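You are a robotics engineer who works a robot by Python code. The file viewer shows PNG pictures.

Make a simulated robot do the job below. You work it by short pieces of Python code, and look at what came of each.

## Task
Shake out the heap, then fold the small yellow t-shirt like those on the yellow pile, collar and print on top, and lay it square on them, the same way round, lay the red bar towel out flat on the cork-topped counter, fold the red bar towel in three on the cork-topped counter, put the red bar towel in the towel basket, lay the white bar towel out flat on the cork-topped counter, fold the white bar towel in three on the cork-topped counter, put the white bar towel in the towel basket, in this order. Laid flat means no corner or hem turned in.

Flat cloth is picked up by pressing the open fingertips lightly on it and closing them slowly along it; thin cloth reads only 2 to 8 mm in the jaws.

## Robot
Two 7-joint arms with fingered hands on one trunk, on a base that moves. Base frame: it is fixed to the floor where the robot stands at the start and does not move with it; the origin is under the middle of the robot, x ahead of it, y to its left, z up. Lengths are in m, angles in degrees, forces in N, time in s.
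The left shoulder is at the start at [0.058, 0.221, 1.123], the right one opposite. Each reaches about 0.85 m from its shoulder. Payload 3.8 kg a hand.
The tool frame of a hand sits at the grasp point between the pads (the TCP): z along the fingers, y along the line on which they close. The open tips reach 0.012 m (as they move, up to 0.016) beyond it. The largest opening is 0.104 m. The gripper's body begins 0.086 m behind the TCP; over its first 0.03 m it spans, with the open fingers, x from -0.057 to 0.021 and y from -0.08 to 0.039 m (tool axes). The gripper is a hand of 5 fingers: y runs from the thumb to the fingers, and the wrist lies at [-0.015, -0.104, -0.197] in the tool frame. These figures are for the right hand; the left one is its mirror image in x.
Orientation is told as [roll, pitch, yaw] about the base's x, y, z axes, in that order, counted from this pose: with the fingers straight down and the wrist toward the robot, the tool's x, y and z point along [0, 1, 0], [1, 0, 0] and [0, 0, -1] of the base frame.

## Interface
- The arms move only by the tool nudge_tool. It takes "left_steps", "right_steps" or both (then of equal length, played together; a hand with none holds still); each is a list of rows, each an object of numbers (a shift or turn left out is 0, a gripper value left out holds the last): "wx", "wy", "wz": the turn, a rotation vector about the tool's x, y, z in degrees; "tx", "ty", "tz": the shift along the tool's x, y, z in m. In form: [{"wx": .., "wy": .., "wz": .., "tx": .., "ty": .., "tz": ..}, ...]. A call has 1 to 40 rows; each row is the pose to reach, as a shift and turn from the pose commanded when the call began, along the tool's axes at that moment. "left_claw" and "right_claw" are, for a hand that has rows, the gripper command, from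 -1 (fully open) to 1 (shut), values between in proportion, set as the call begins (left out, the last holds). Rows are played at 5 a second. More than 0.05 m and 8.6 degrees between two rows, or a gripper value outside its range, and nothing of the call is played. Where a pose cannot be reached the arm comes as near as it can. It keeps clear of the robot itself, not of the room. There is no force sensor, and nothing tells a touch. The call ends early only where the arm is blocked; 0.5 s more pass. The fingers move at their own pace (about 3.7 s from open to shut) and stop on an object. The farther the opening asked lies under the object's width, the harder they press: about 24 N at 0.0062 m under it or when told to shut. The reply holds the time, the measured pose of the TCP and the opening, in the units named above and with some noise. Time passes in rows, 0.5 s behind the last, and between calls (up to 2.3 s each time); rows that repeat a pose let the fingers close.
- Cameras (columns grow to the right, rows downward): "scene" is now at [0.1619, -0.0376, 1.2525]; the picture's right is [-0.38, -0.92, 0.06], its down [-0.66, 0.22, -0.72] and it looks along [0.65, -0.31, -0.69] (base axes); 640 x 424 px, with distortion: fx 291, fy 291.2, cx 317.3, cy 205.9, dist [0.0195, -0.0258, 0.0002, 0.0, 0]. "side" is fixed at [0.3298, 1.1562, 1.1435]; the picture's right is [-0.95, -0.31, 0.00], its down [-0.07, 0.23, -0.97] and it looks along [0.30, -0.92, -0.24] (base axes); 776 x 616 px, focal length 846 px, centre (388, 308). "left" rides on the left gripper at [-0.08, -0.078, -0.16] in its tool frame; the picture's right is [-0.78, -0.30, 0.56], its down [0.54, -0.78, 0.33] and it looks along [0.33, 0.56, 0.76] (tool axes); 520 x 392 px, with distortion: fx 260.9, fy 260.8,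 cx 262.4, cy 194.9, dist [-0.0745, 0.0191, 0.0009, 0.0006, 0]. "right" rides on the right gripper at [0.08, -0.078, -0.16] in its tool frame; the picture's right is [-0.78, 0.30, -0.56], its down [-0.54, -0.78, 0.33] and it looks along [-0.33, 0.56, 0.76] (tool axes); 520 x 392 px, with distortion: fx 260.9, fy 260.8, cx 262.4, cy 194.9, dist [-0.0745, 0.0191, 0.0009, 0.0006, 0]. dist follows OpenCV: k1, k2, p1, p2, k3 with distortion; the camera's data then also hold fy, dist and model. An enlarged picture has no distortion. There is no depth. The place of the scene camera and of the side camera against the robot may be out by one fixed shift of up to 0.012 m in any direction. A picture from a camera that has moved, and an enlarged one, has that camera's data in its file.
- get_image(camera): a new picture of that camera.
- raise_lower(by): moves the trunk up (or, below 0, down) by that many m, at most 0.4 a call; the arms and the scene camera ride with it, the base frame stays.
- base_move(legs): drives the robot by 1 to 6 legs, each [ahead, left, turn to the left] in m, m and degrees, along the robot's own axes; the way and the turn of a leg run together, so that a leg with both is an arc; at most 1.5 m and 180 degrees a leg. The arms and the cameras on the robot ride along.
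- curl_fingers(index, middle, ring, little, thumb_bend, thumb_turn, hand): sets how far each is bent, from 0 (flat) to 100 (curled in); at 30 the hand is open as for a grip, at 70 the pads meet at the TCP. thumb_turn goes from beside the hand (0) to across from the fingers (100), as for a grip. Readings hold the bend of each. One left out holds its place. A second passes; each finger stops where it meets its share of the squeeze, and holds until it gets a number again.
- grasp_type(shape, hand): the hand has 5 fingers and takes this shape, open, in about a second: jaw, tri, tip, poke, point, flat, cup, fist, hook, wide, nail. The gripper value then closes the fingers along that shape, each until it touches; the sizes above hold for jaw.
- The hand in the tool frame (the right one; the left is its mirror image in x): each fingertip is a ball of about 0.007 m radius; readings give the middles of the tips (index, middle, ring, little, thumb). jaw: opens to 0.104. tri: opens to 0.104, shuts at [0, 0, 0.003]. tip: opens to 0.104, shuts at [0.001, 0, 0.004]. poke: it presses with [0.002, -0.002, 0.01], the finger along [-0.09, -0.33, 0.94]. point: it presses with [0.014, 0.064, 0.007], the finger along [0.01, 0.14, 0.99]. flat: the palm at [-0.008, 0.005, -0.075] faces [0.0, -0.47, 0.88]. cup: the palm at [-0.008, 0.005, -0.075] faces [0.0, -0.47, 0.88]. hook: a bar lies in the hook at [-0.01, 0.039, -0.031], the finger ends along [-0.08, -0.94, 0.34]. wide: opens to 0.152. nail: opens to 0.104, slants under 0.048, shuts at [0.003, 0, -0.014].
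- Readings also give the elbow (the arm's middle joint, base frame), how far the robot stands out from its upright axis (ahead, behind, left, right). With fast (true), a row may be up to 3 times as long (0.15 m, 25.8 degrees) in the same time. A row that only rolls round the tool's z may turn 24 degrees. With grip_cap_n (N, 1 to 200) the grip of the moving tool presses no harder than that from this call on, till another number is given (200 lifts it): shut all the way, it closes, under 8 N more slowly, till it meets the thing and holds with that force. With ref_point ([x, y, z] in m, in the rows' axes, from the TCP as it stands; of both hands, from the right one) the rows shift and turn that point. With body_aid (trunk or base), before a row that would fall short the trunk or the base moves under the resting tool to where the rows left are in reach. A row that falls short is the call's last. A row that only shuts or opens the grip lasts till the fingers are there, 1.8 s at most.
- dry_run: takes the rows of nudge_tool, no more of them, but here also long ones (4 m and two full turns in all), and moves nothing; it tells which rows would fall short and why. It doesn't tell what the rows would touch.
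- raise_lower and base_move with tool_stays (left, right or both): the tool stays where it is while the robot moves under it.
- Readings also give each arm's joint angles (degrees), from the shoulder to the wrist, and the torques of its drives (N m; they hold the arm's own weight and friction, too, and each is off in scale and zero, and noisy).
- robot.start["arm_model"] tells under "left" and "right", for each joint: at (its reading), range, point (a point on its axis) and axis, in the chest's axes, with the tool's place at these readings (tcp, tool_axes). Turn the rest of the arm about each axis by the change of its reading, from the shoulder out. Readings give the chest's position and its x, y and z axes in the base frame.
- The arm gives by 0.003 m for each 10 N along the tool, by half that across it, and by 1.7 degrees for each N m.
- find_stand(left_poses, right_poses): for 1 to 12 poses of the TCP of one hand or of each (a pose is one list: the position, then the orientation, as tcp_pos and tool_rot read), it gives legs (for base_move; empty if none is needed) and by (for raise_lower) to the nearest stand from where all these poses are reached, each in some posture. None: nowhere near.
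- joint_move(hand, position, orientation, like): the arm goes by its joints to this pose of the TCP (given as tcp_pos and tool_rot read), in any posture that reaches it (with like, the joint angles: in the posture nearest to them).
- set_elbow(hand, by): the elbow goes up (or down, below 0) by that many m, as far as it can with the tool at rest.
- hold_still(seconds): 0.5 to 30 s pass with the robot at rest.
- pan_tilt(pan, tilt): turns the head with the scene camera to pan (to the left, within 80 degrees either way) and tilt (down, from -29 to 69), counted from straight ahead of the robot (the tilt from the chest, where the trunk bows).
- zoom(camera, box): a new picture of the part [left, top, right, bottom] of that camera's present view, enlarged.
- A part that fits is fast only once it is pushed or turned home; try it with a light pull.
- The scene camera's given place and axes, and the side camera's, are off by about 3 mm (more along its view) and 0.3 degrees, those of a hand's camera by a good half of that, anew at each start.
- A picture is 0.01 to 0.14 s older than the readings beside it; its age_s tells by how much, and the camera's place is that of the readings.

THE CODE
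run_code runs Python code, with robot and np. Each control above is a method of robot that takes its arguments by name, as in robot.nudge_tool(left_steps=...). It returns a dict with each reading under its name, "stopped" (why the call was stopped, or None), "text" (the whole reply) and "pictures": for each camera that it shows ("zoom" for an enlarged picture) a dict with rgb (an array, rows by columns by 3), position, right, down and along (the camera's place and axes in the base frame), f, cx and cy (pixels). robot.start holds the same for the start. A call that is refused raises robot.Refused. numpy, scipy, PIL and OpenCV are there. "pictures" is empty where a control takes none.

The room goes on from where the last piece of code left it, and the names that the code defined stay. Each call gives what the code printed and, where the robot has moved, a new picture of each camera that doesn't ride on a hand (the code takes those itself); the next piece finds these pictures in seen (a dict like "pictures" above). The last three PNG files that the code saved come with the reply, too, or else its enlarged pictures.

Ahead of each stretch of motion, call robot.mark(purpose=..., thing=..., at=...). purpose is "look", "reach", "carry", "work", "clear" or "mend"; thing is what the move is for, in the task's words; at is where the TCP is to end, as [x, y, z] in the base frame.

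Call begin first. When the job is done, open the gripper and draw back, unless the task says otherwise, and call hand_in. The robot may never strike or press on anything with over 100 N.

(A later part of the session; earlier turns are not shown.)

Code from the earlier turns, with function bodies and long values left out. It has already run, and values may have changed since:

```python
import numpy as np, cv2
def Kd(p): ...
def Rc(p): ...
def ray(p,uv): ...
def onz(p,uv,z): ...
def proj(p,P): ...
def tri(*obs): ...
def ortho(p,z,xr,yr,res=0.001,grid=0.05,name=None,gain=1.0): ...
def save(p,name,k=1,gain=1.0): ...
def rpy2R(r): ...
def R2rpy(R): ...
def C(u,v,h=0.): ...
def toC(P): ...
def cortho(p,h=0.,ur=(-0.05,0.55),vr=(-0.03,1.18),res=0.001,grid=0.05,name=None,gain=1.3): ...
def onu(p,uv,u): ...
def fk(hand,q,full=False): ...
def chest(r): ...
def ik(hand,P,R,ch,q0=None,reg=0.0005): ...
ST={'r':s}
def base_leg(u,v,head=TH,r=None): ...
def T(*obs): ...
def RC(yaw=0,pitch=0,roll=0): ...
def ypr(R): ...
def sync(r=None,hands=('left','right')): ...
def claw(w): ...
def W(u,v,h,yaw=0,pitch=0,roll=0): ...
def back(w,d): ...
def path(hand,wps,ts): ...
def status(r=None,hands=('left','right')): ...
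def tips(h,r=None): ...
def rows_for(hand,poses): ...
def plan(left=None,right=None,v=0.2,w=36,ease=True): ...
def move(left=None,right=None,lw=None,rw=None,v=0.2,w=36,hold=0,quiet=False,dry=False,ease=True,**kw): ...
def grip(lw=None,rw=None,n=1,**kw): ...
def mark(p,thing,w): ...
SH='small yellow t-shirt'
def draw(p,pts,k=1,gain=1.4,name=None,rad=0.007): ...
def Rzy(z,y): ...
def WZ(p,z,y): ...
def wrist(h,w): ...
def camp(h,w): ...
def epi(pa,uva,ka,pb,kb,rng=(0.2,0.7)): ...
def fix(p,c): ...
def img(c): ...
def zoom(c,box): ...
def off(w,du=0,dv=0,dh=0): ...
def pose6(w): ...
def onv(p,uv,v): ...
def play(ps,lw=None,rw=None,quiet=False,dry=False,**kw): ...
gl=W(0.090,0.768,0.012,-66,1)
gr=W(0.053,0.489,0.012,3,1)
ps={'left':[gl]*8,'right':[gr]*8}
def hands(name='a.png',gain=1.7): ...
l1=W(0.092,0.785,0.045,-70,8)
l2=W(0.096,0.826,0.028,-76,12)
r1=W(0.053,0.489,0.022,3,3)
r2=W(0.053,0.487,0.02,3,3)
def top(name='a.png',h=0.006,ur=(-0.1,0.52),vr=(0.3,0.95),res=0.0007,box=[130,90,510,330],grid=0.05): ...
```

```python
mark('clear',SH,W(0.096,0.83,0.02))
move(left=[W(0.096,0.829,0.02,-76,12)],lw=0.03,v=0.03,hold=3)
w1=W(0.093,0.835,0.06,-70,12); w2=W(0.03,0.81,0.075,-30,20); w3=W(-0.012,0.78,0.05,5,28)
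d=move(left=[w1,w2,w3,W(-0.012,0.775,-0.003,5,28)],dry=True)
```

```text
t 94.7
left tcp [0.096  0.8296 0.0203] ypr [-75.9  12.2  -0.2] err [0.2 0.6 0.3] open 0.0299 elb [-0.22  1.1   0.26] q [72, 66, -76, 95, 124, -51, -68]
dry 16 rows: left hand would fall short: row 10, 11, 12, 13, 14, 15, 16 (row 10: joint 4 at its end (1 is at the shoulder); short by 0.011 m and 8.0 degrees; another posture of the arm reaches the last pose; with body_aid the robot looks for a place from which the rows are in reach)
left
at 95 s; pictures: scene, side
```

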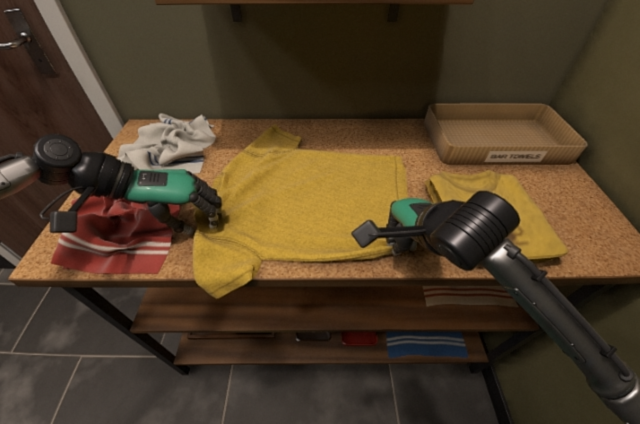

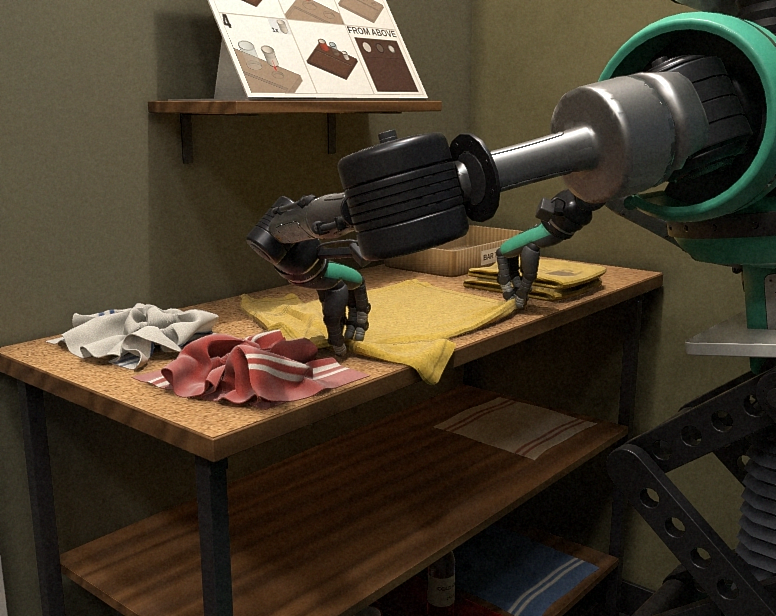

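```python
ch=chest(ST['r']); q0=ST['r']['left_joint angles']
for w_ in (w1,w2,w3,W(-0.012,0.775,-0.003,5,28),W(-0.012,0.775,-0.003,-10,22),W(-0.012,0.775,0.035,-10,22),W(0.0,0.775,0.035,-10,15)):
    q,ep,er=ik('left',*w_,ch,q0); print(q.round(),round(ep,4),round(er,1),wrist('left',w_))
for yaw,pit in ((-10,22),(-15,25),(0,15),(-20,30)):
    print(yaw,pit); d=move(left=[w1,W(0.04,0.80,0.055,-40,15),W(-0.01,0.78,0.032,yaw,pit),W(-0.012,0.778,-0.005,yaw,pit)],dry=True)
k1=zoom('left',[300,120,520,300]); save(k1,'a.png',2,1.3)
k2=zoom('scene',[180,225,280,310]); save(k2,'b.png',1.6,1.6)
k3=zoom('side',[350,310,480,395]); save(k3,'c.png',1.4,1.6)
```

```text
[ 75.  71. -76. 102. 121. -49. -57.] 0.0 0.0 [0.0583 0.9742 0.2311]
[ 69.  90. -81. 140.  31. -28.  51.] 0.0 0.0 [-0.1055  0.9055  0.2245]
[  74.   58. -108.  144.  164.   95.  -77.] 0.0228 3.2 [-0.1969  0.7789  0.1751]
[ 40.  62. -83. 142. 152.  84. -86.] 0.0 0.0 [-0.1969  0.7739  0.1221]
[ 55.  74. -91. 144. 164.  62. -89.] 0.0 0.0 [-0.177   0.8193  0.1407]
[ 111.   66. -144.  144.  164.   63.  -70.] 0.0231 3.1 [-0.177   0.8193  0.1787]
[ 114.   69. -147.  144.  164.   59.  -70.] 0.0181 9.3 [-0.1465  0.8161  0.1984]
-10 22
dry 13 rows: left hand would fall short: row 9, 10, 11, 12, 13 (row 9: joint 4 at its end (1 is at the shoulder); short by 0.004 m and 2.0 degrees; another posture of the arm reaches the last pose; with body_aid the robot looks for a place from which the rows are in reach)
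left 
-15 25
dry 13 rows: left hand would fall short: row 10, 11, 12 (row 10: joint 4 at its end (1 is at the shoulder); short by 0.013 m and 6.0 degrees; another posture of the arm reaches the last pose; with body_aid the robot looks for a place from which the rows are in reach)
left 
0 15
dry 15 rows: left hand would fall short: row 10, 11, 12, 13, 14, 15 (row 10: joint 4 at its end (1 is at the shoulder); short by 0.004 m and 3.0 degrees; another posture of the arm reaches the last pose; with body_aid the robot looks for a place from which the rows are in reach)
left 
-20 30
dry 12 rows: left hand would fall short: row 9, 10 (row 9: joint 4 at its end (1 is at the shoulder); short by 0.006 m and 3.0 degrees; another posture of the arm reaches the last pose; with body_aid the robot looks for a place from which the rows are in reach)
left
at 95 s; pictures: scene, side, a.png, b.png, c.png
```

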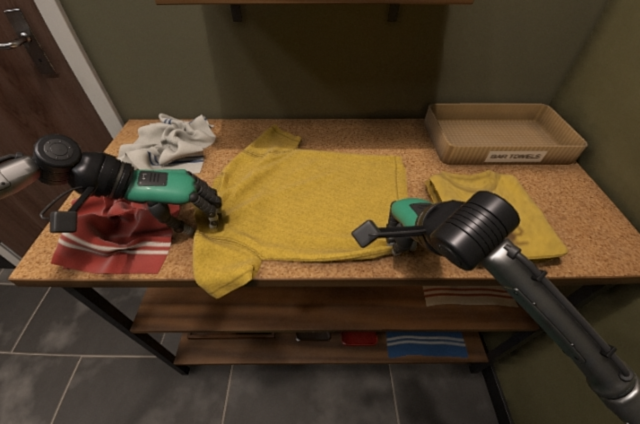

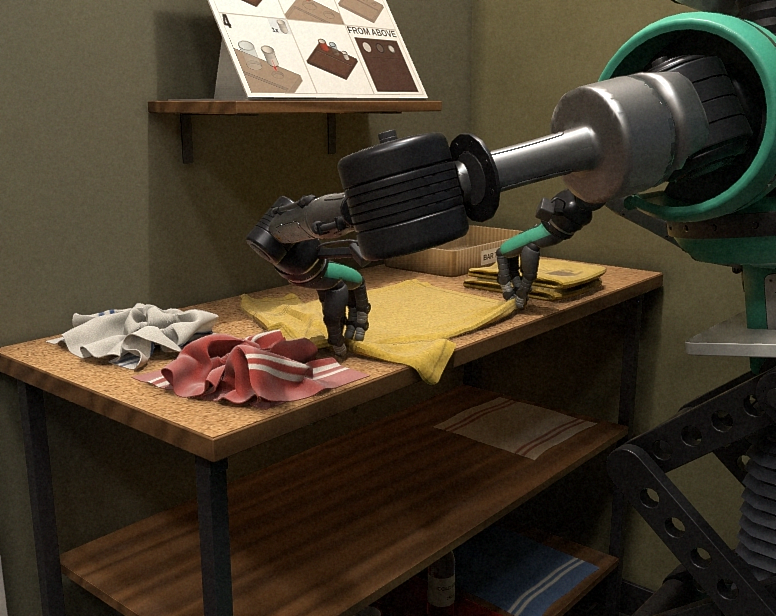

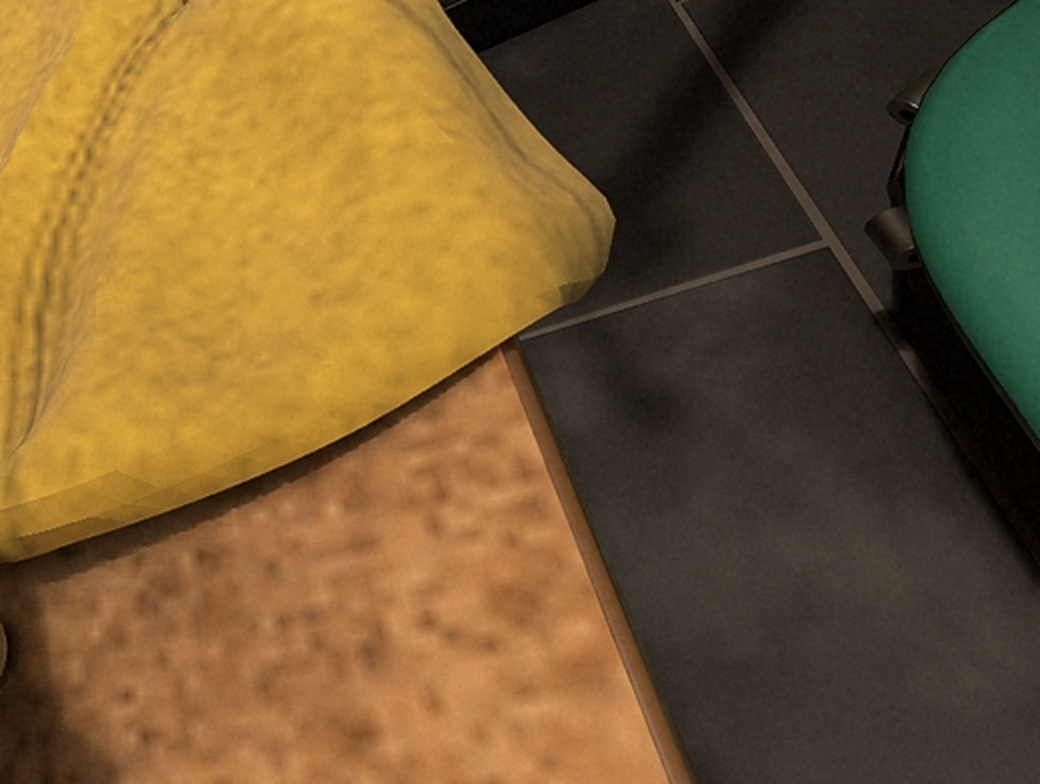

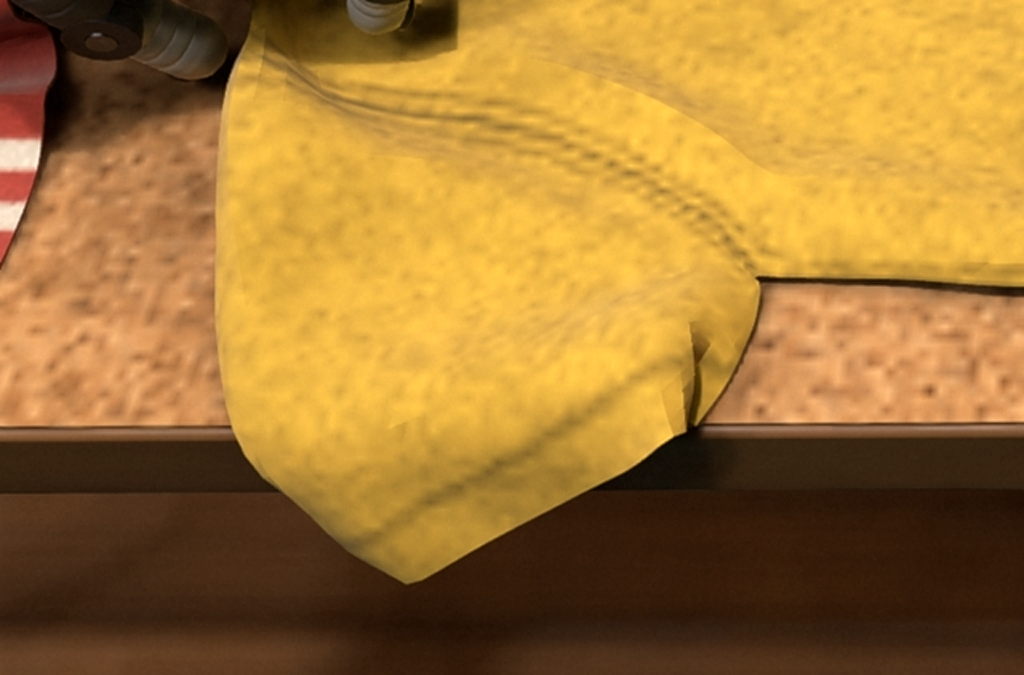

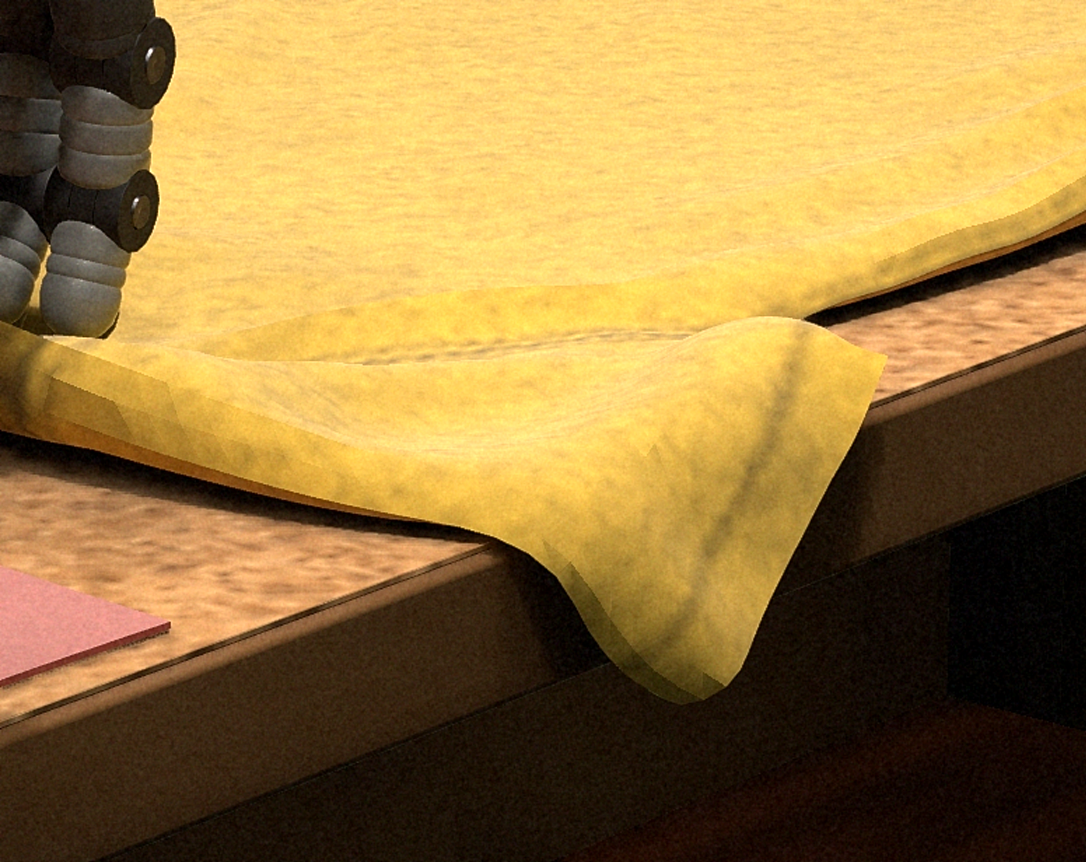

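```python
print('raised',T((k2,(688,432),1.6),(k3,(887,356),1.4)),'tip',T((k2,(408,583),1.6),(k3,(705,698),1.4),(k1,(610,255),2)),'mid',T((k2,(575,496),1.6),(k3,(820,500),1.4)))
for yaw,pit,u in ((-10,5,0.008),(-20,5,0.008),(-25,8,0.006),(0,3,0.01)):
    print(yaw,pit); d=move(left=[W(0.093,0.83,0.05,-68,10),W(0.045,0.795,0.05,-40,8),W(u,0.765,0.032,yaw,pit),W(u,0.762,0.013,yaw,pit)],dry=True)
```

```text
raised (array([-0.0068,  0.7302,  0.0132]), [0.001, 0.001]) tip (array([-0.021 ,  0.7945, -0.0261]), [0.0012, 0.0019, 0.0022]) mid (array([-0.0121,  0.756 , -0.0046]), [0.0013, 0.0013])
-10 5
dry 12 rows: every row is in reach
left 
-20 5
dry 10 rows: every row is in reach
left 
-25 8
dry 10 rows: every row is in reach
left 
0 3
dry 14 rows: every row is in reach
left
at 95 s; pictures: scene, side
```

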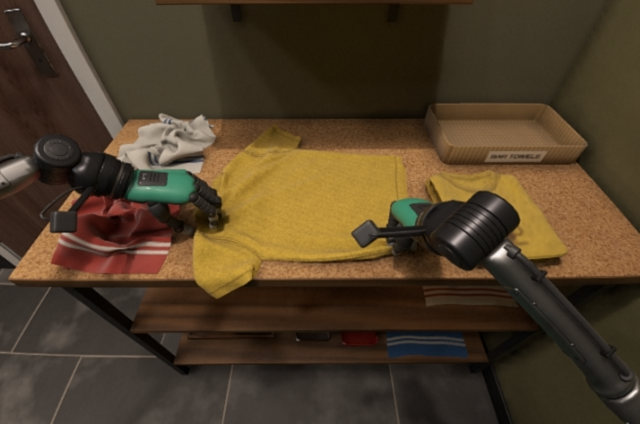

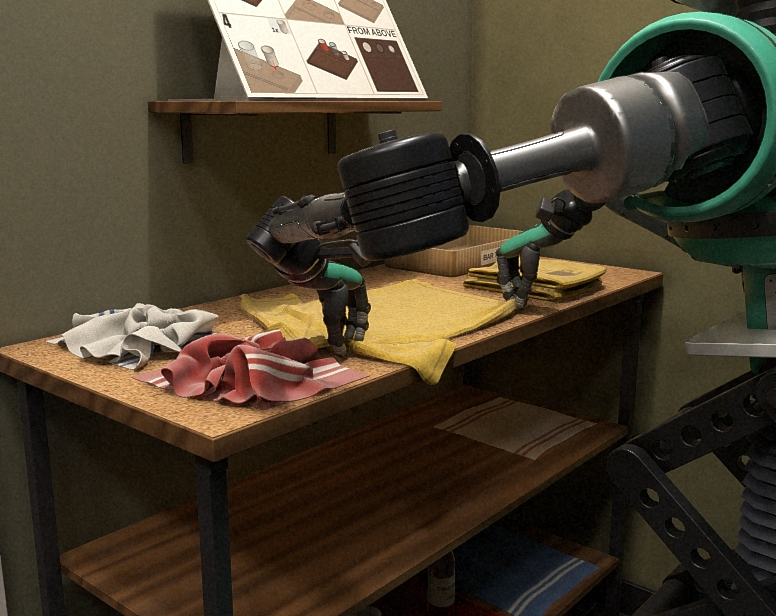

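```python
gl=W(0.016,0.771,0.013,-8,1)
mark('reach',SH,gl)
r=move(left=[W(0.093,0.83,0.05,-68,10),W(0.05,0.795,0.055,-36,6),off(gl,dh=0.025),gl],lw=0.042,v=[0.1,0.2,0.15,0.06])
print(tips('left'))
r=play({'left':[off(gl,dh=-0.001)]*8},lw=0)
print(tips('left'))
hands('a.png',1.4); save(zoom('side',[330,270,560,390]),'b.png',1.5,1.5)
top('c.png');
```

```text
t 98.2
left tcp [0.0164 0.7712 0.0138] ypr [-7.9  0.9 -0.1] err [0.4 0.  0.8] open 0.0414 elb [-0.22  1.1   0.26] q [74, 66, -87, 136, 32, -68, 73]
[[ 0.043   0.7614  0.0101]
 [ 0.0455  0.7786  0.0101]
 [ 0.0476  0.7938  0.0132]
 [ 0.0515  0.8091  0.0267]
 [-0.0126  0.7745  0.0104]]
t 100.2
left tcp [0.0158 0.7711 0.0147] ypr [-7.9  0.8 -0.1] err [-0.2  0.1  2.7] open 0.0 elb [-0.22  1.1   0.26] q [74, 66, -87, 136, 32, -68, 73]
[[1.660e-02 7.649e-01 1.130e-02]
 [1.850e-02 7.819e-01 1.060e-02]
 [1.970e-02 7.985e-01 1.350e-02]
 [2.320e-02 8.130e-01 2.660e-02]
 [3.000e-04 7.735e-01 1.030e-02]]
at 101 s; pictures: scene, side, a.png, b.png, c.png
```

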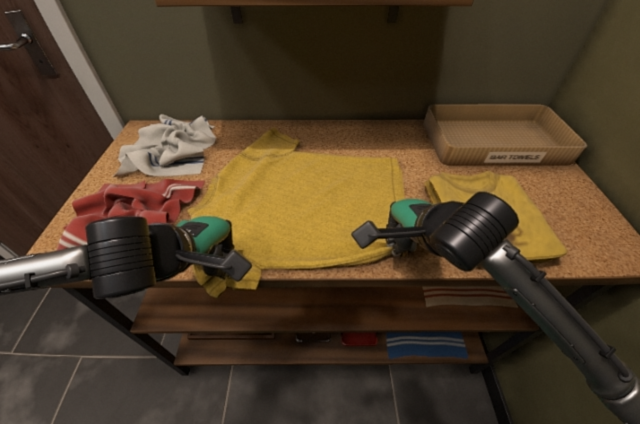

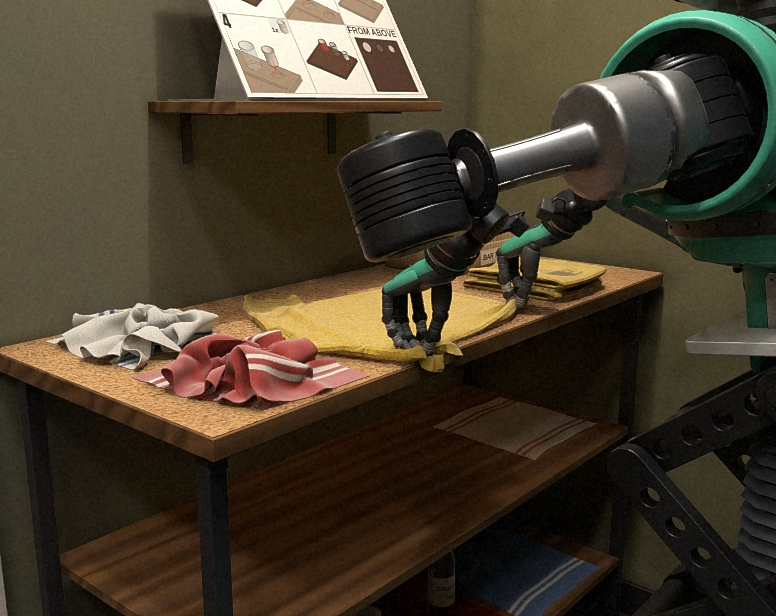

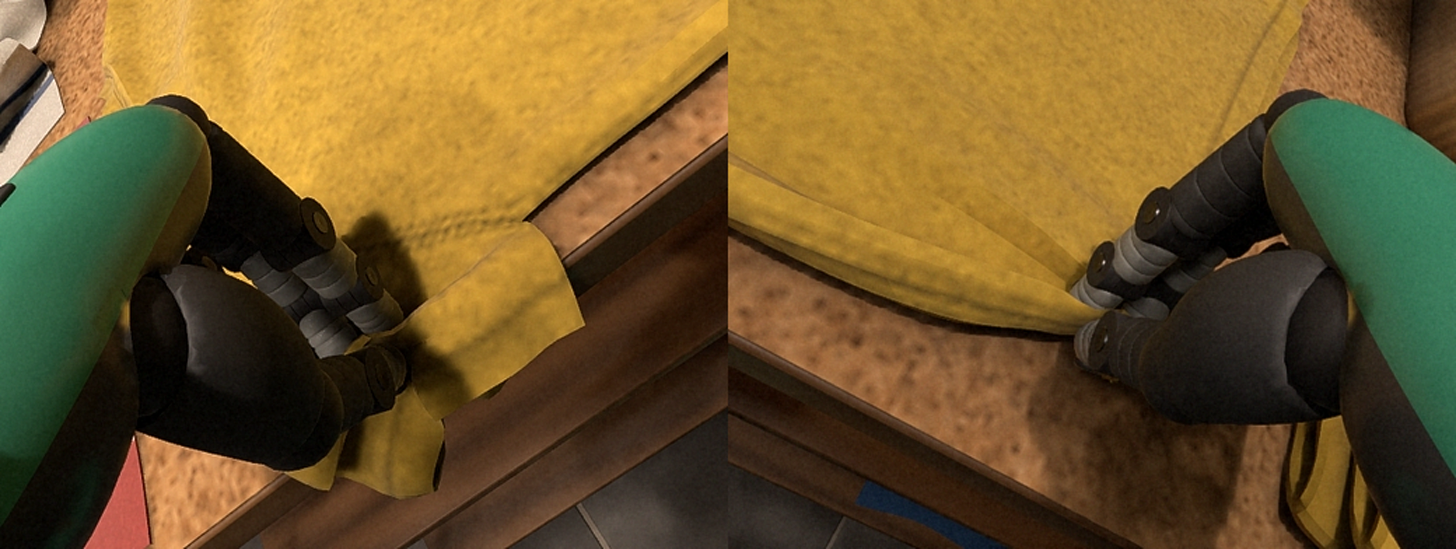

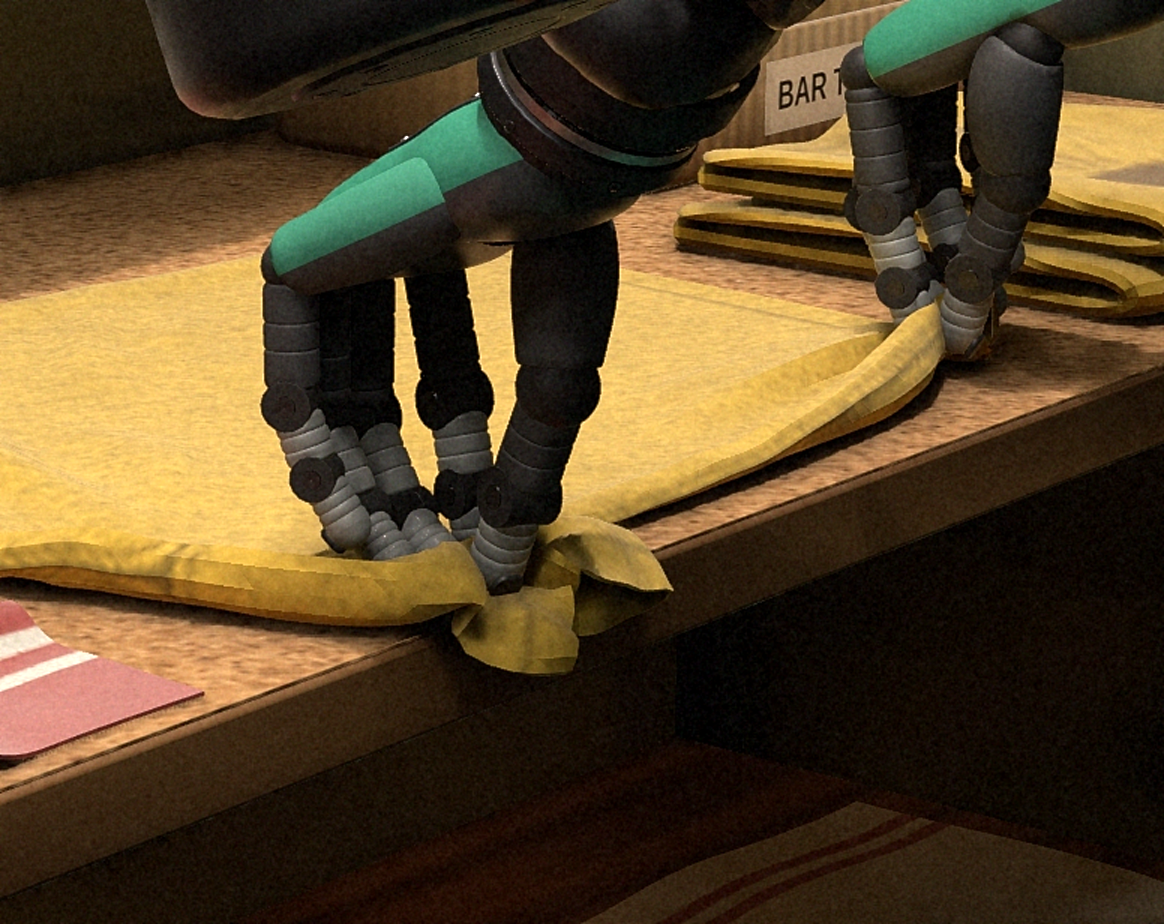

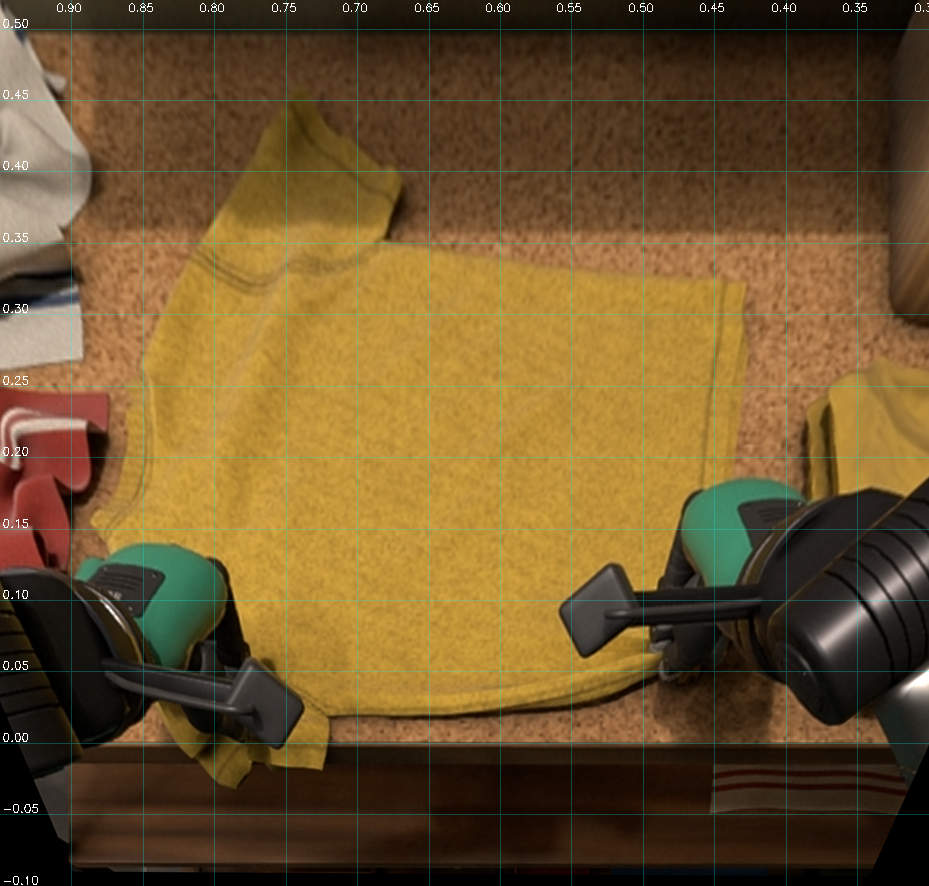

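```python
Lw=[W(0.045,0.769,0.07,-8,0),W(0.105,0.764,0.092,-6,-6),W(0.16,0.759,0.065,-5,-14),W(0.19,0.756,0.032,-5,-18)]
Rw=[W(0.064,0.486,0.048,3,0),W(0.09,0.484,0.06,3,-6),W(0.118,0.481,0.048,3,-14),W(0.135,0.479,0.03,3,-18)]
d=move(left=Lw,right=Rw,v=0.09,dry=True)
if 'every row' in d['text']:
    mark('work',SH,Lw[-1])
    r=move(left=Lw,right=Rw,v=0.09)
    top('a.png'); hands('b.png',1.4); save(zoom('side',[220,240,560,390]),'c.png',1.6,1.5)
```

```text
dry 15 rows: every row is in reach
left 
t 104.1
left tcp [0.1903 0.7574 0.0322] ypr [ -5.1 -17.8  -0.3] err [0.8 1.1 0.2] open 0.0 elb [-0.1   0.99  0.26] q [86, 35, -81, 80, 66, -74, 42]
right tcp [0.1343 0.4786 0.0301] ypr [  3.  -18.1  -0. ] err [-0.8 -0.1  0.1] open 0.0 elb [-0.16  0.31  0.12] q [48, 22, -30, 96, 29, -101, 28]
at 106 s; pictures: scene, side, a.png, b.png, c.png
```

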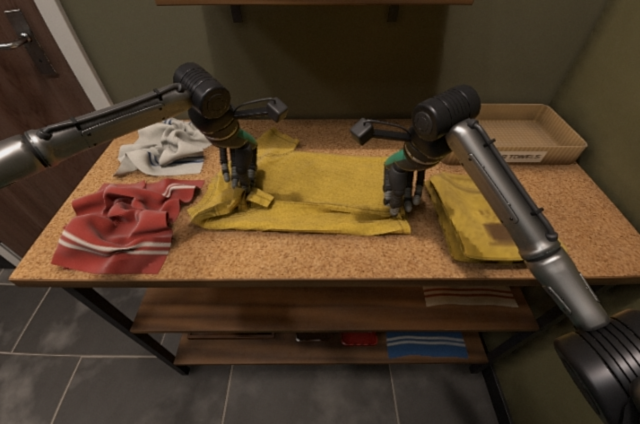

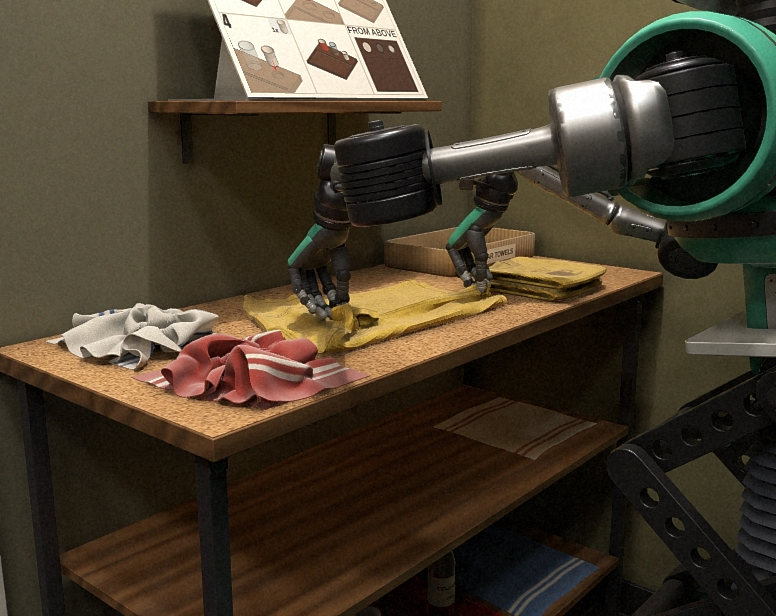

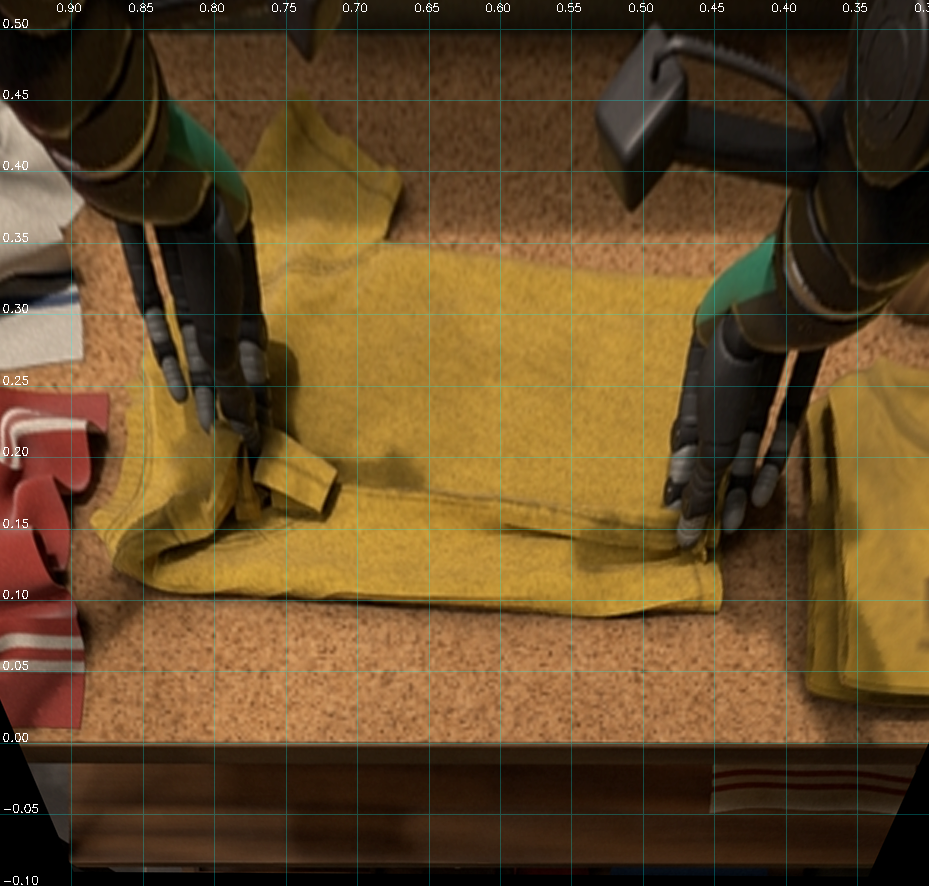

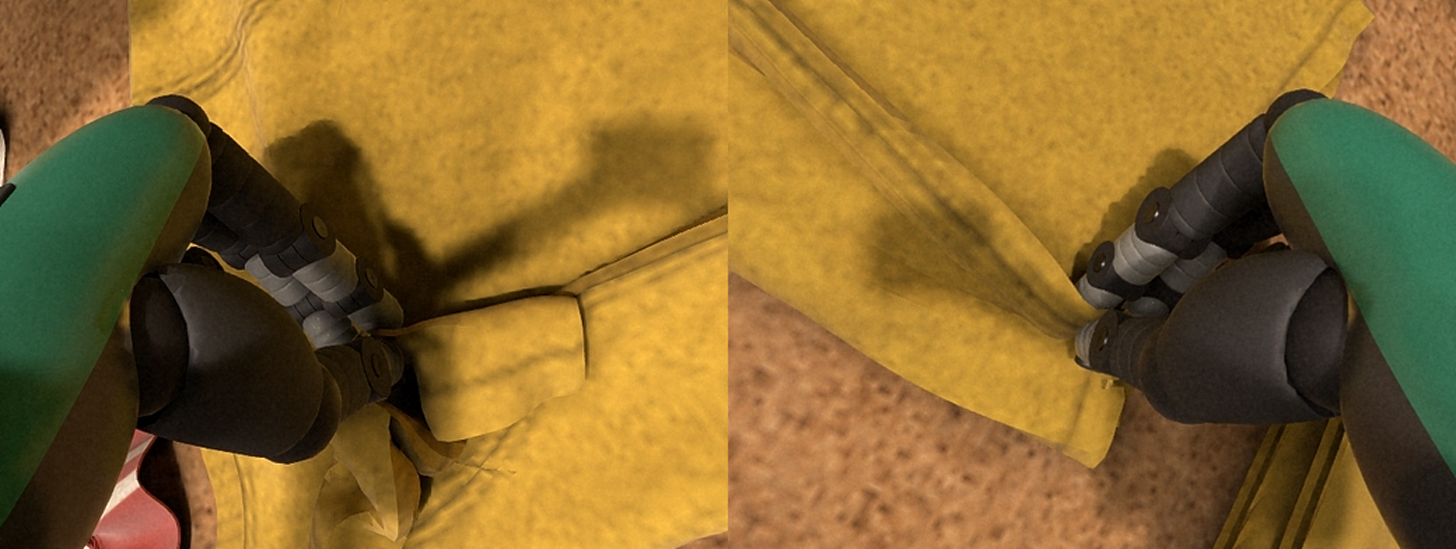

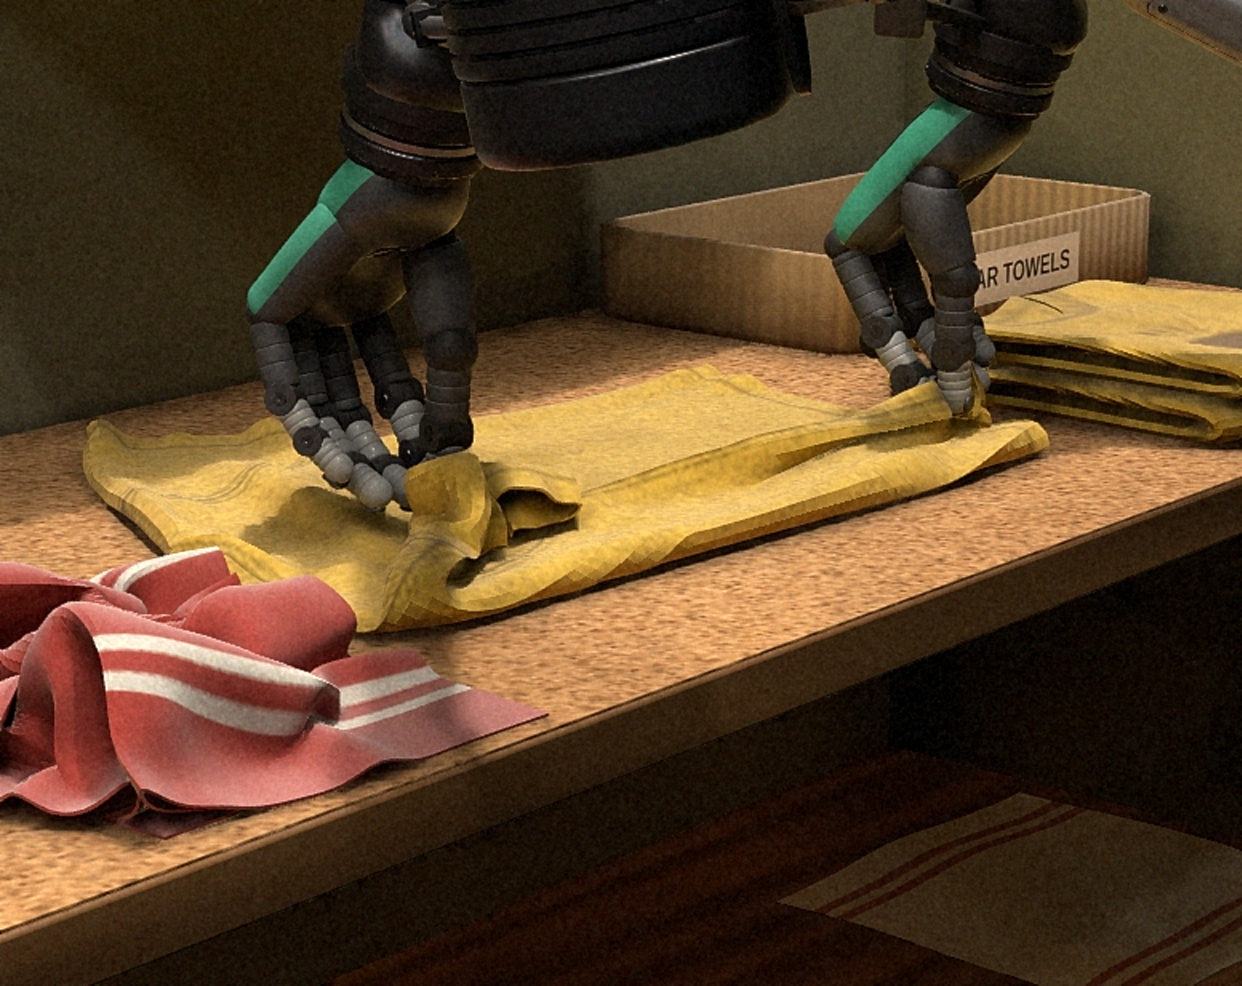

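```python
l1=W(0.213,0.755,0.028,-5,-22); r1=W(0.137,0.479,0.026,3,-20)
mark('work',SH,l1)
move(left=[l1],right=[r1],v=0.06)
mark('clear',SH,l1)
move(left=[off(l1,du=0.008,dh=0.004)],right=[off(r1,du=0.008,dh=0.003)],lw=0.034,rw=0.034,v=0.01,hold=1)
l2=W(0.24,0.757,0.06,-5,-18); r2=W(0.165,0.478,0.055,3,-16)
l3=W(0.28,0.78,0.085,-3,0); r3=W(0.24,0.46,0.075,3,0)
r=move(left=[l2,l3],right=[r2,r3],v=[0.1,0.16],lw=0.042,rw=0.042)
top('a.png'); save(np.hstack([img('left')['rgb'],img('right')['rgb']]),'b.png',1.4,1.4); save(zoom('side',[220,240,560,390]),'c.png',1.6,1.5)
```

```text
t 107.6
left tcp [0.2131 0.7562 0.0285] ypr [ -5.1 -22.2  -0.3] err [0.5 1.  0.5] open 0.0 elb [-0.08  0.95  0.26] q [87, 27, -80, 66, 70, -76, 34]
right tcp [0.1372 0.4786 0.0263] ypr [  3.  -19.8   0.1] err [ 0.  -0.5  0.3] open 0.0 elb [-0.16  0.31  0.12] q [49, 21, -30, 93, 30, -101, 27]
t 110.1
left tcp [0.2213 0.7561 0.032 ] ypr [ -5.1 -22.1  -0.3] err [ 0.7  0.9 -0. ] open 0.0347 elb [-0.08  0.95  0.27] q [87, 26, -80, 63, 70, -76, 32]
right tcp [0.1443 0.4783 0.0291] ypr [  2.9 -19.8   0. ] err [-0.9 -0.4  0.1] open 0.0347 elb [-0.15  0.31  0.13] q [50, 20, -30, 91, 30, -101, 26]
t 111.8
left tcp [0.2804 0.7805 0.085 ] ypr [-2.7 -0.3 -0. ] err [0.6 0.3 0. ] open 0.0412 elb [-0.1   0.98  0.28] q [89, 34, -80, 74, 57, -62, 42]
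right tcp [0.2393 0.4592 0.0751] ypr [ 3.1 -0.   0.1] err [-1.  -0.5  0.1] open 0.0412 elb [-0.14  0.31  0.14] q [55, 21, -29, 86, 24, -83, 22]
at 112 s; pictures: scene, side, a.png, b.png, c.png
```

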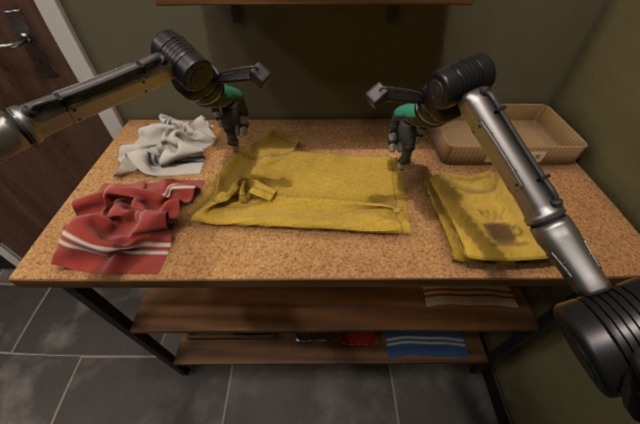

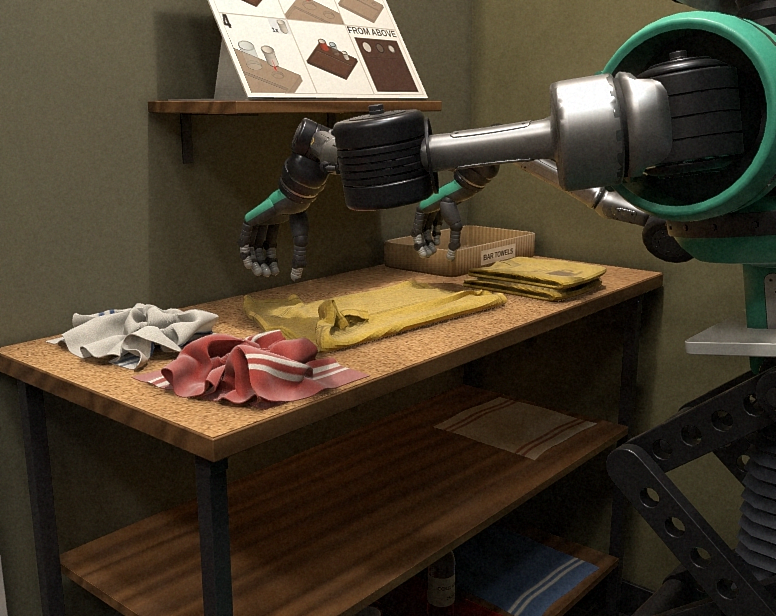

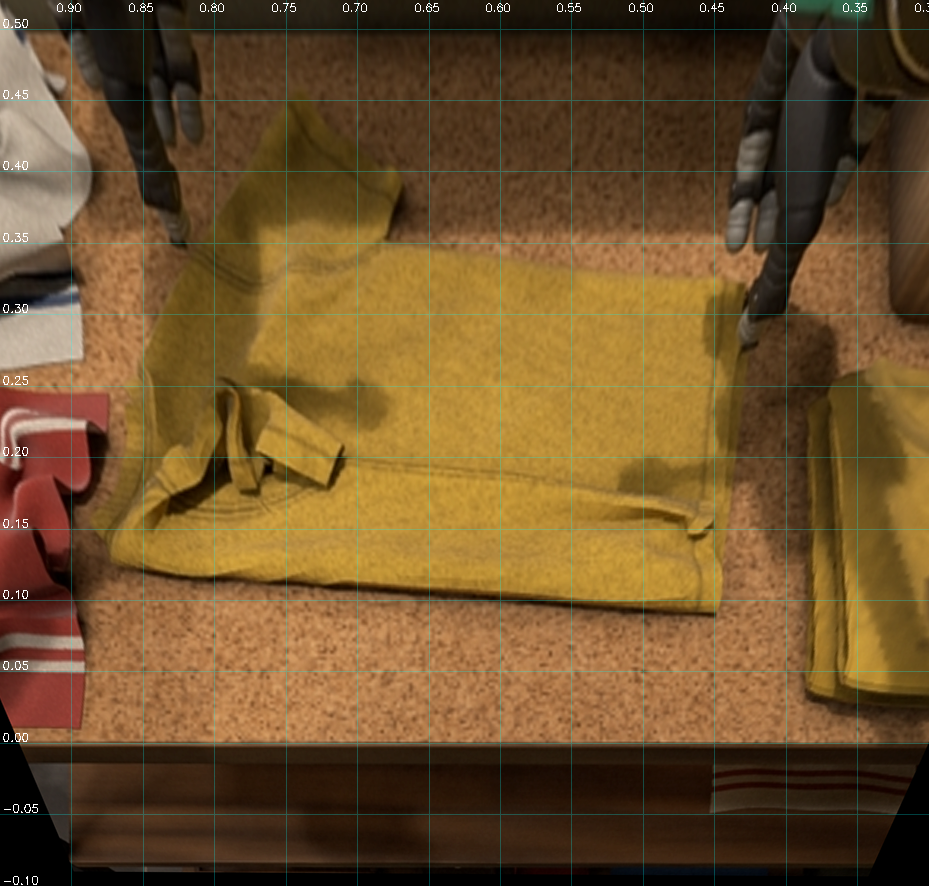

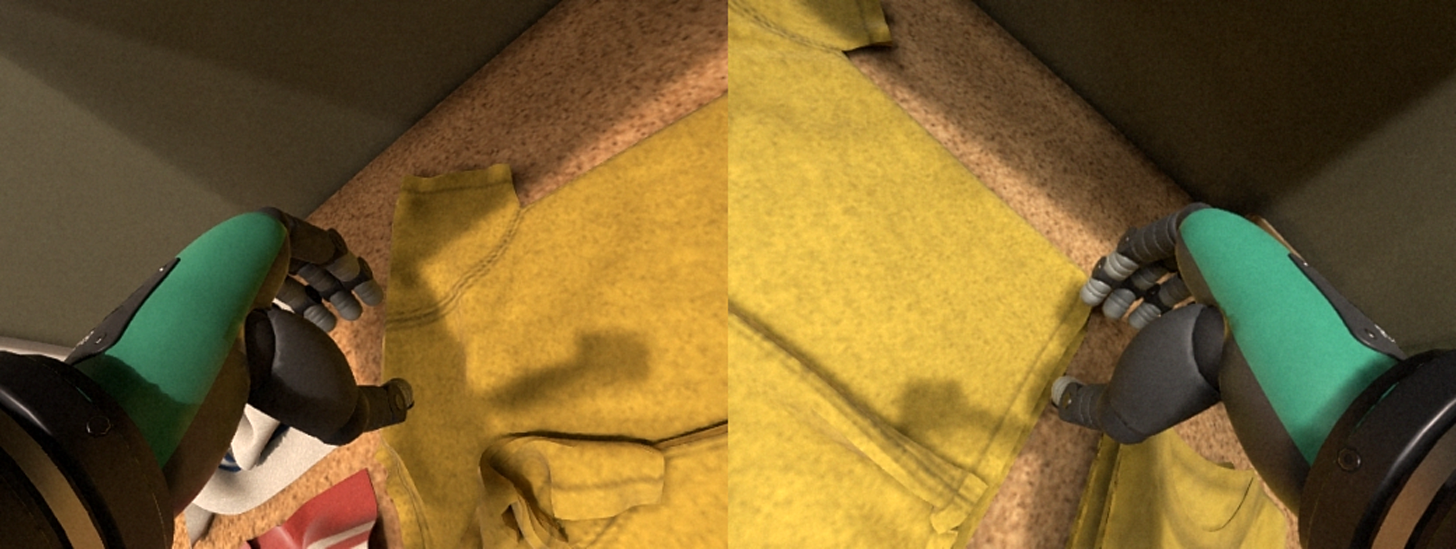

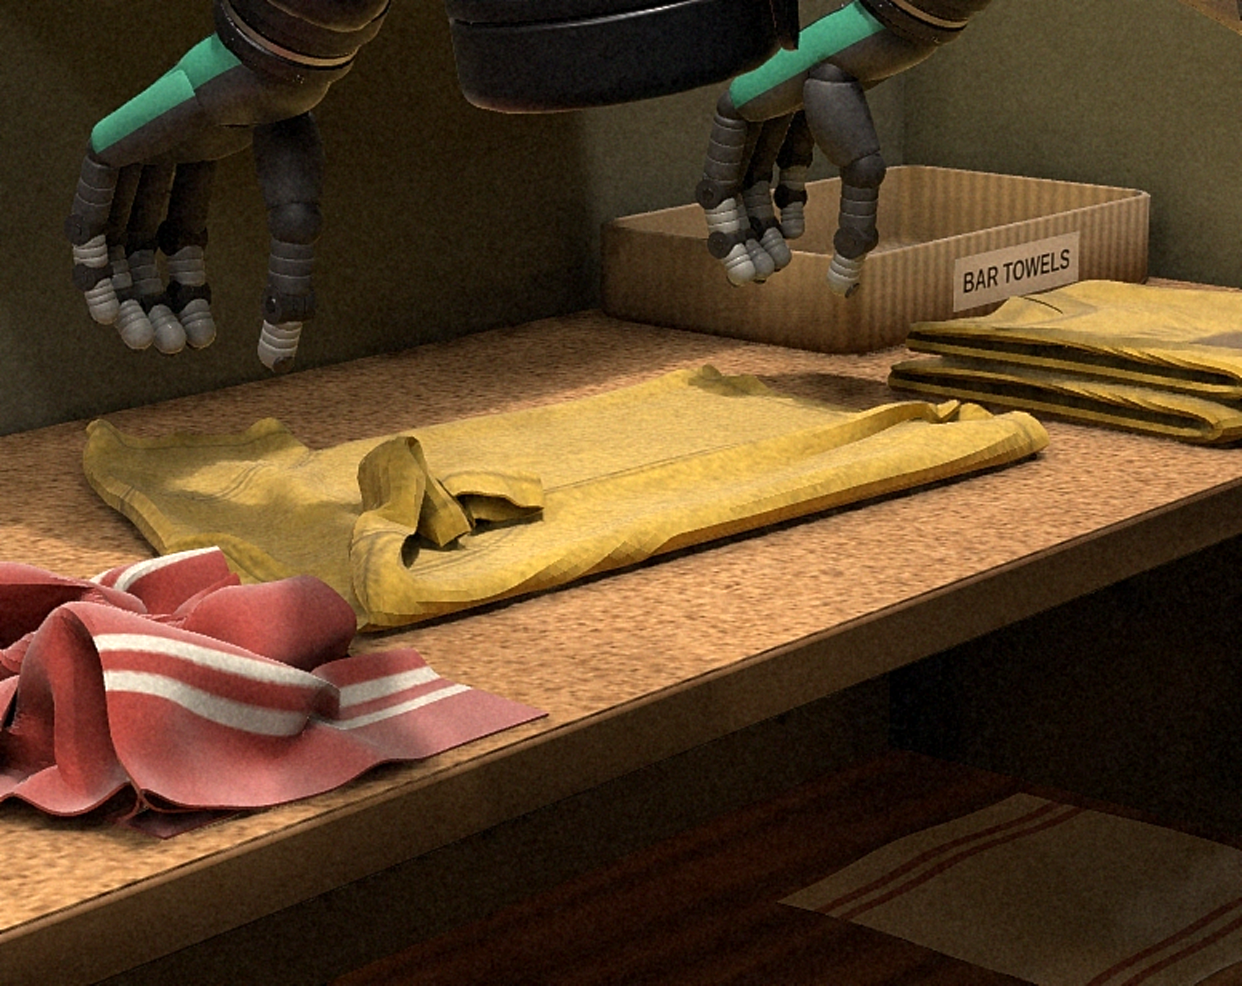

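```python
k1=zoom('left',[300,270,500,392]); save(k1,'a.png',2.2,1.5)
k2=zoom('scene',[195,155,305,235]); save(k2,'b.png',1.8,1.8)
k3=zoom('side',[295,285,395,355]); save(k3,'c.png',1.4,1.6)
```

```text
at 112 s; pictures: a.png, b.png, c.png
```

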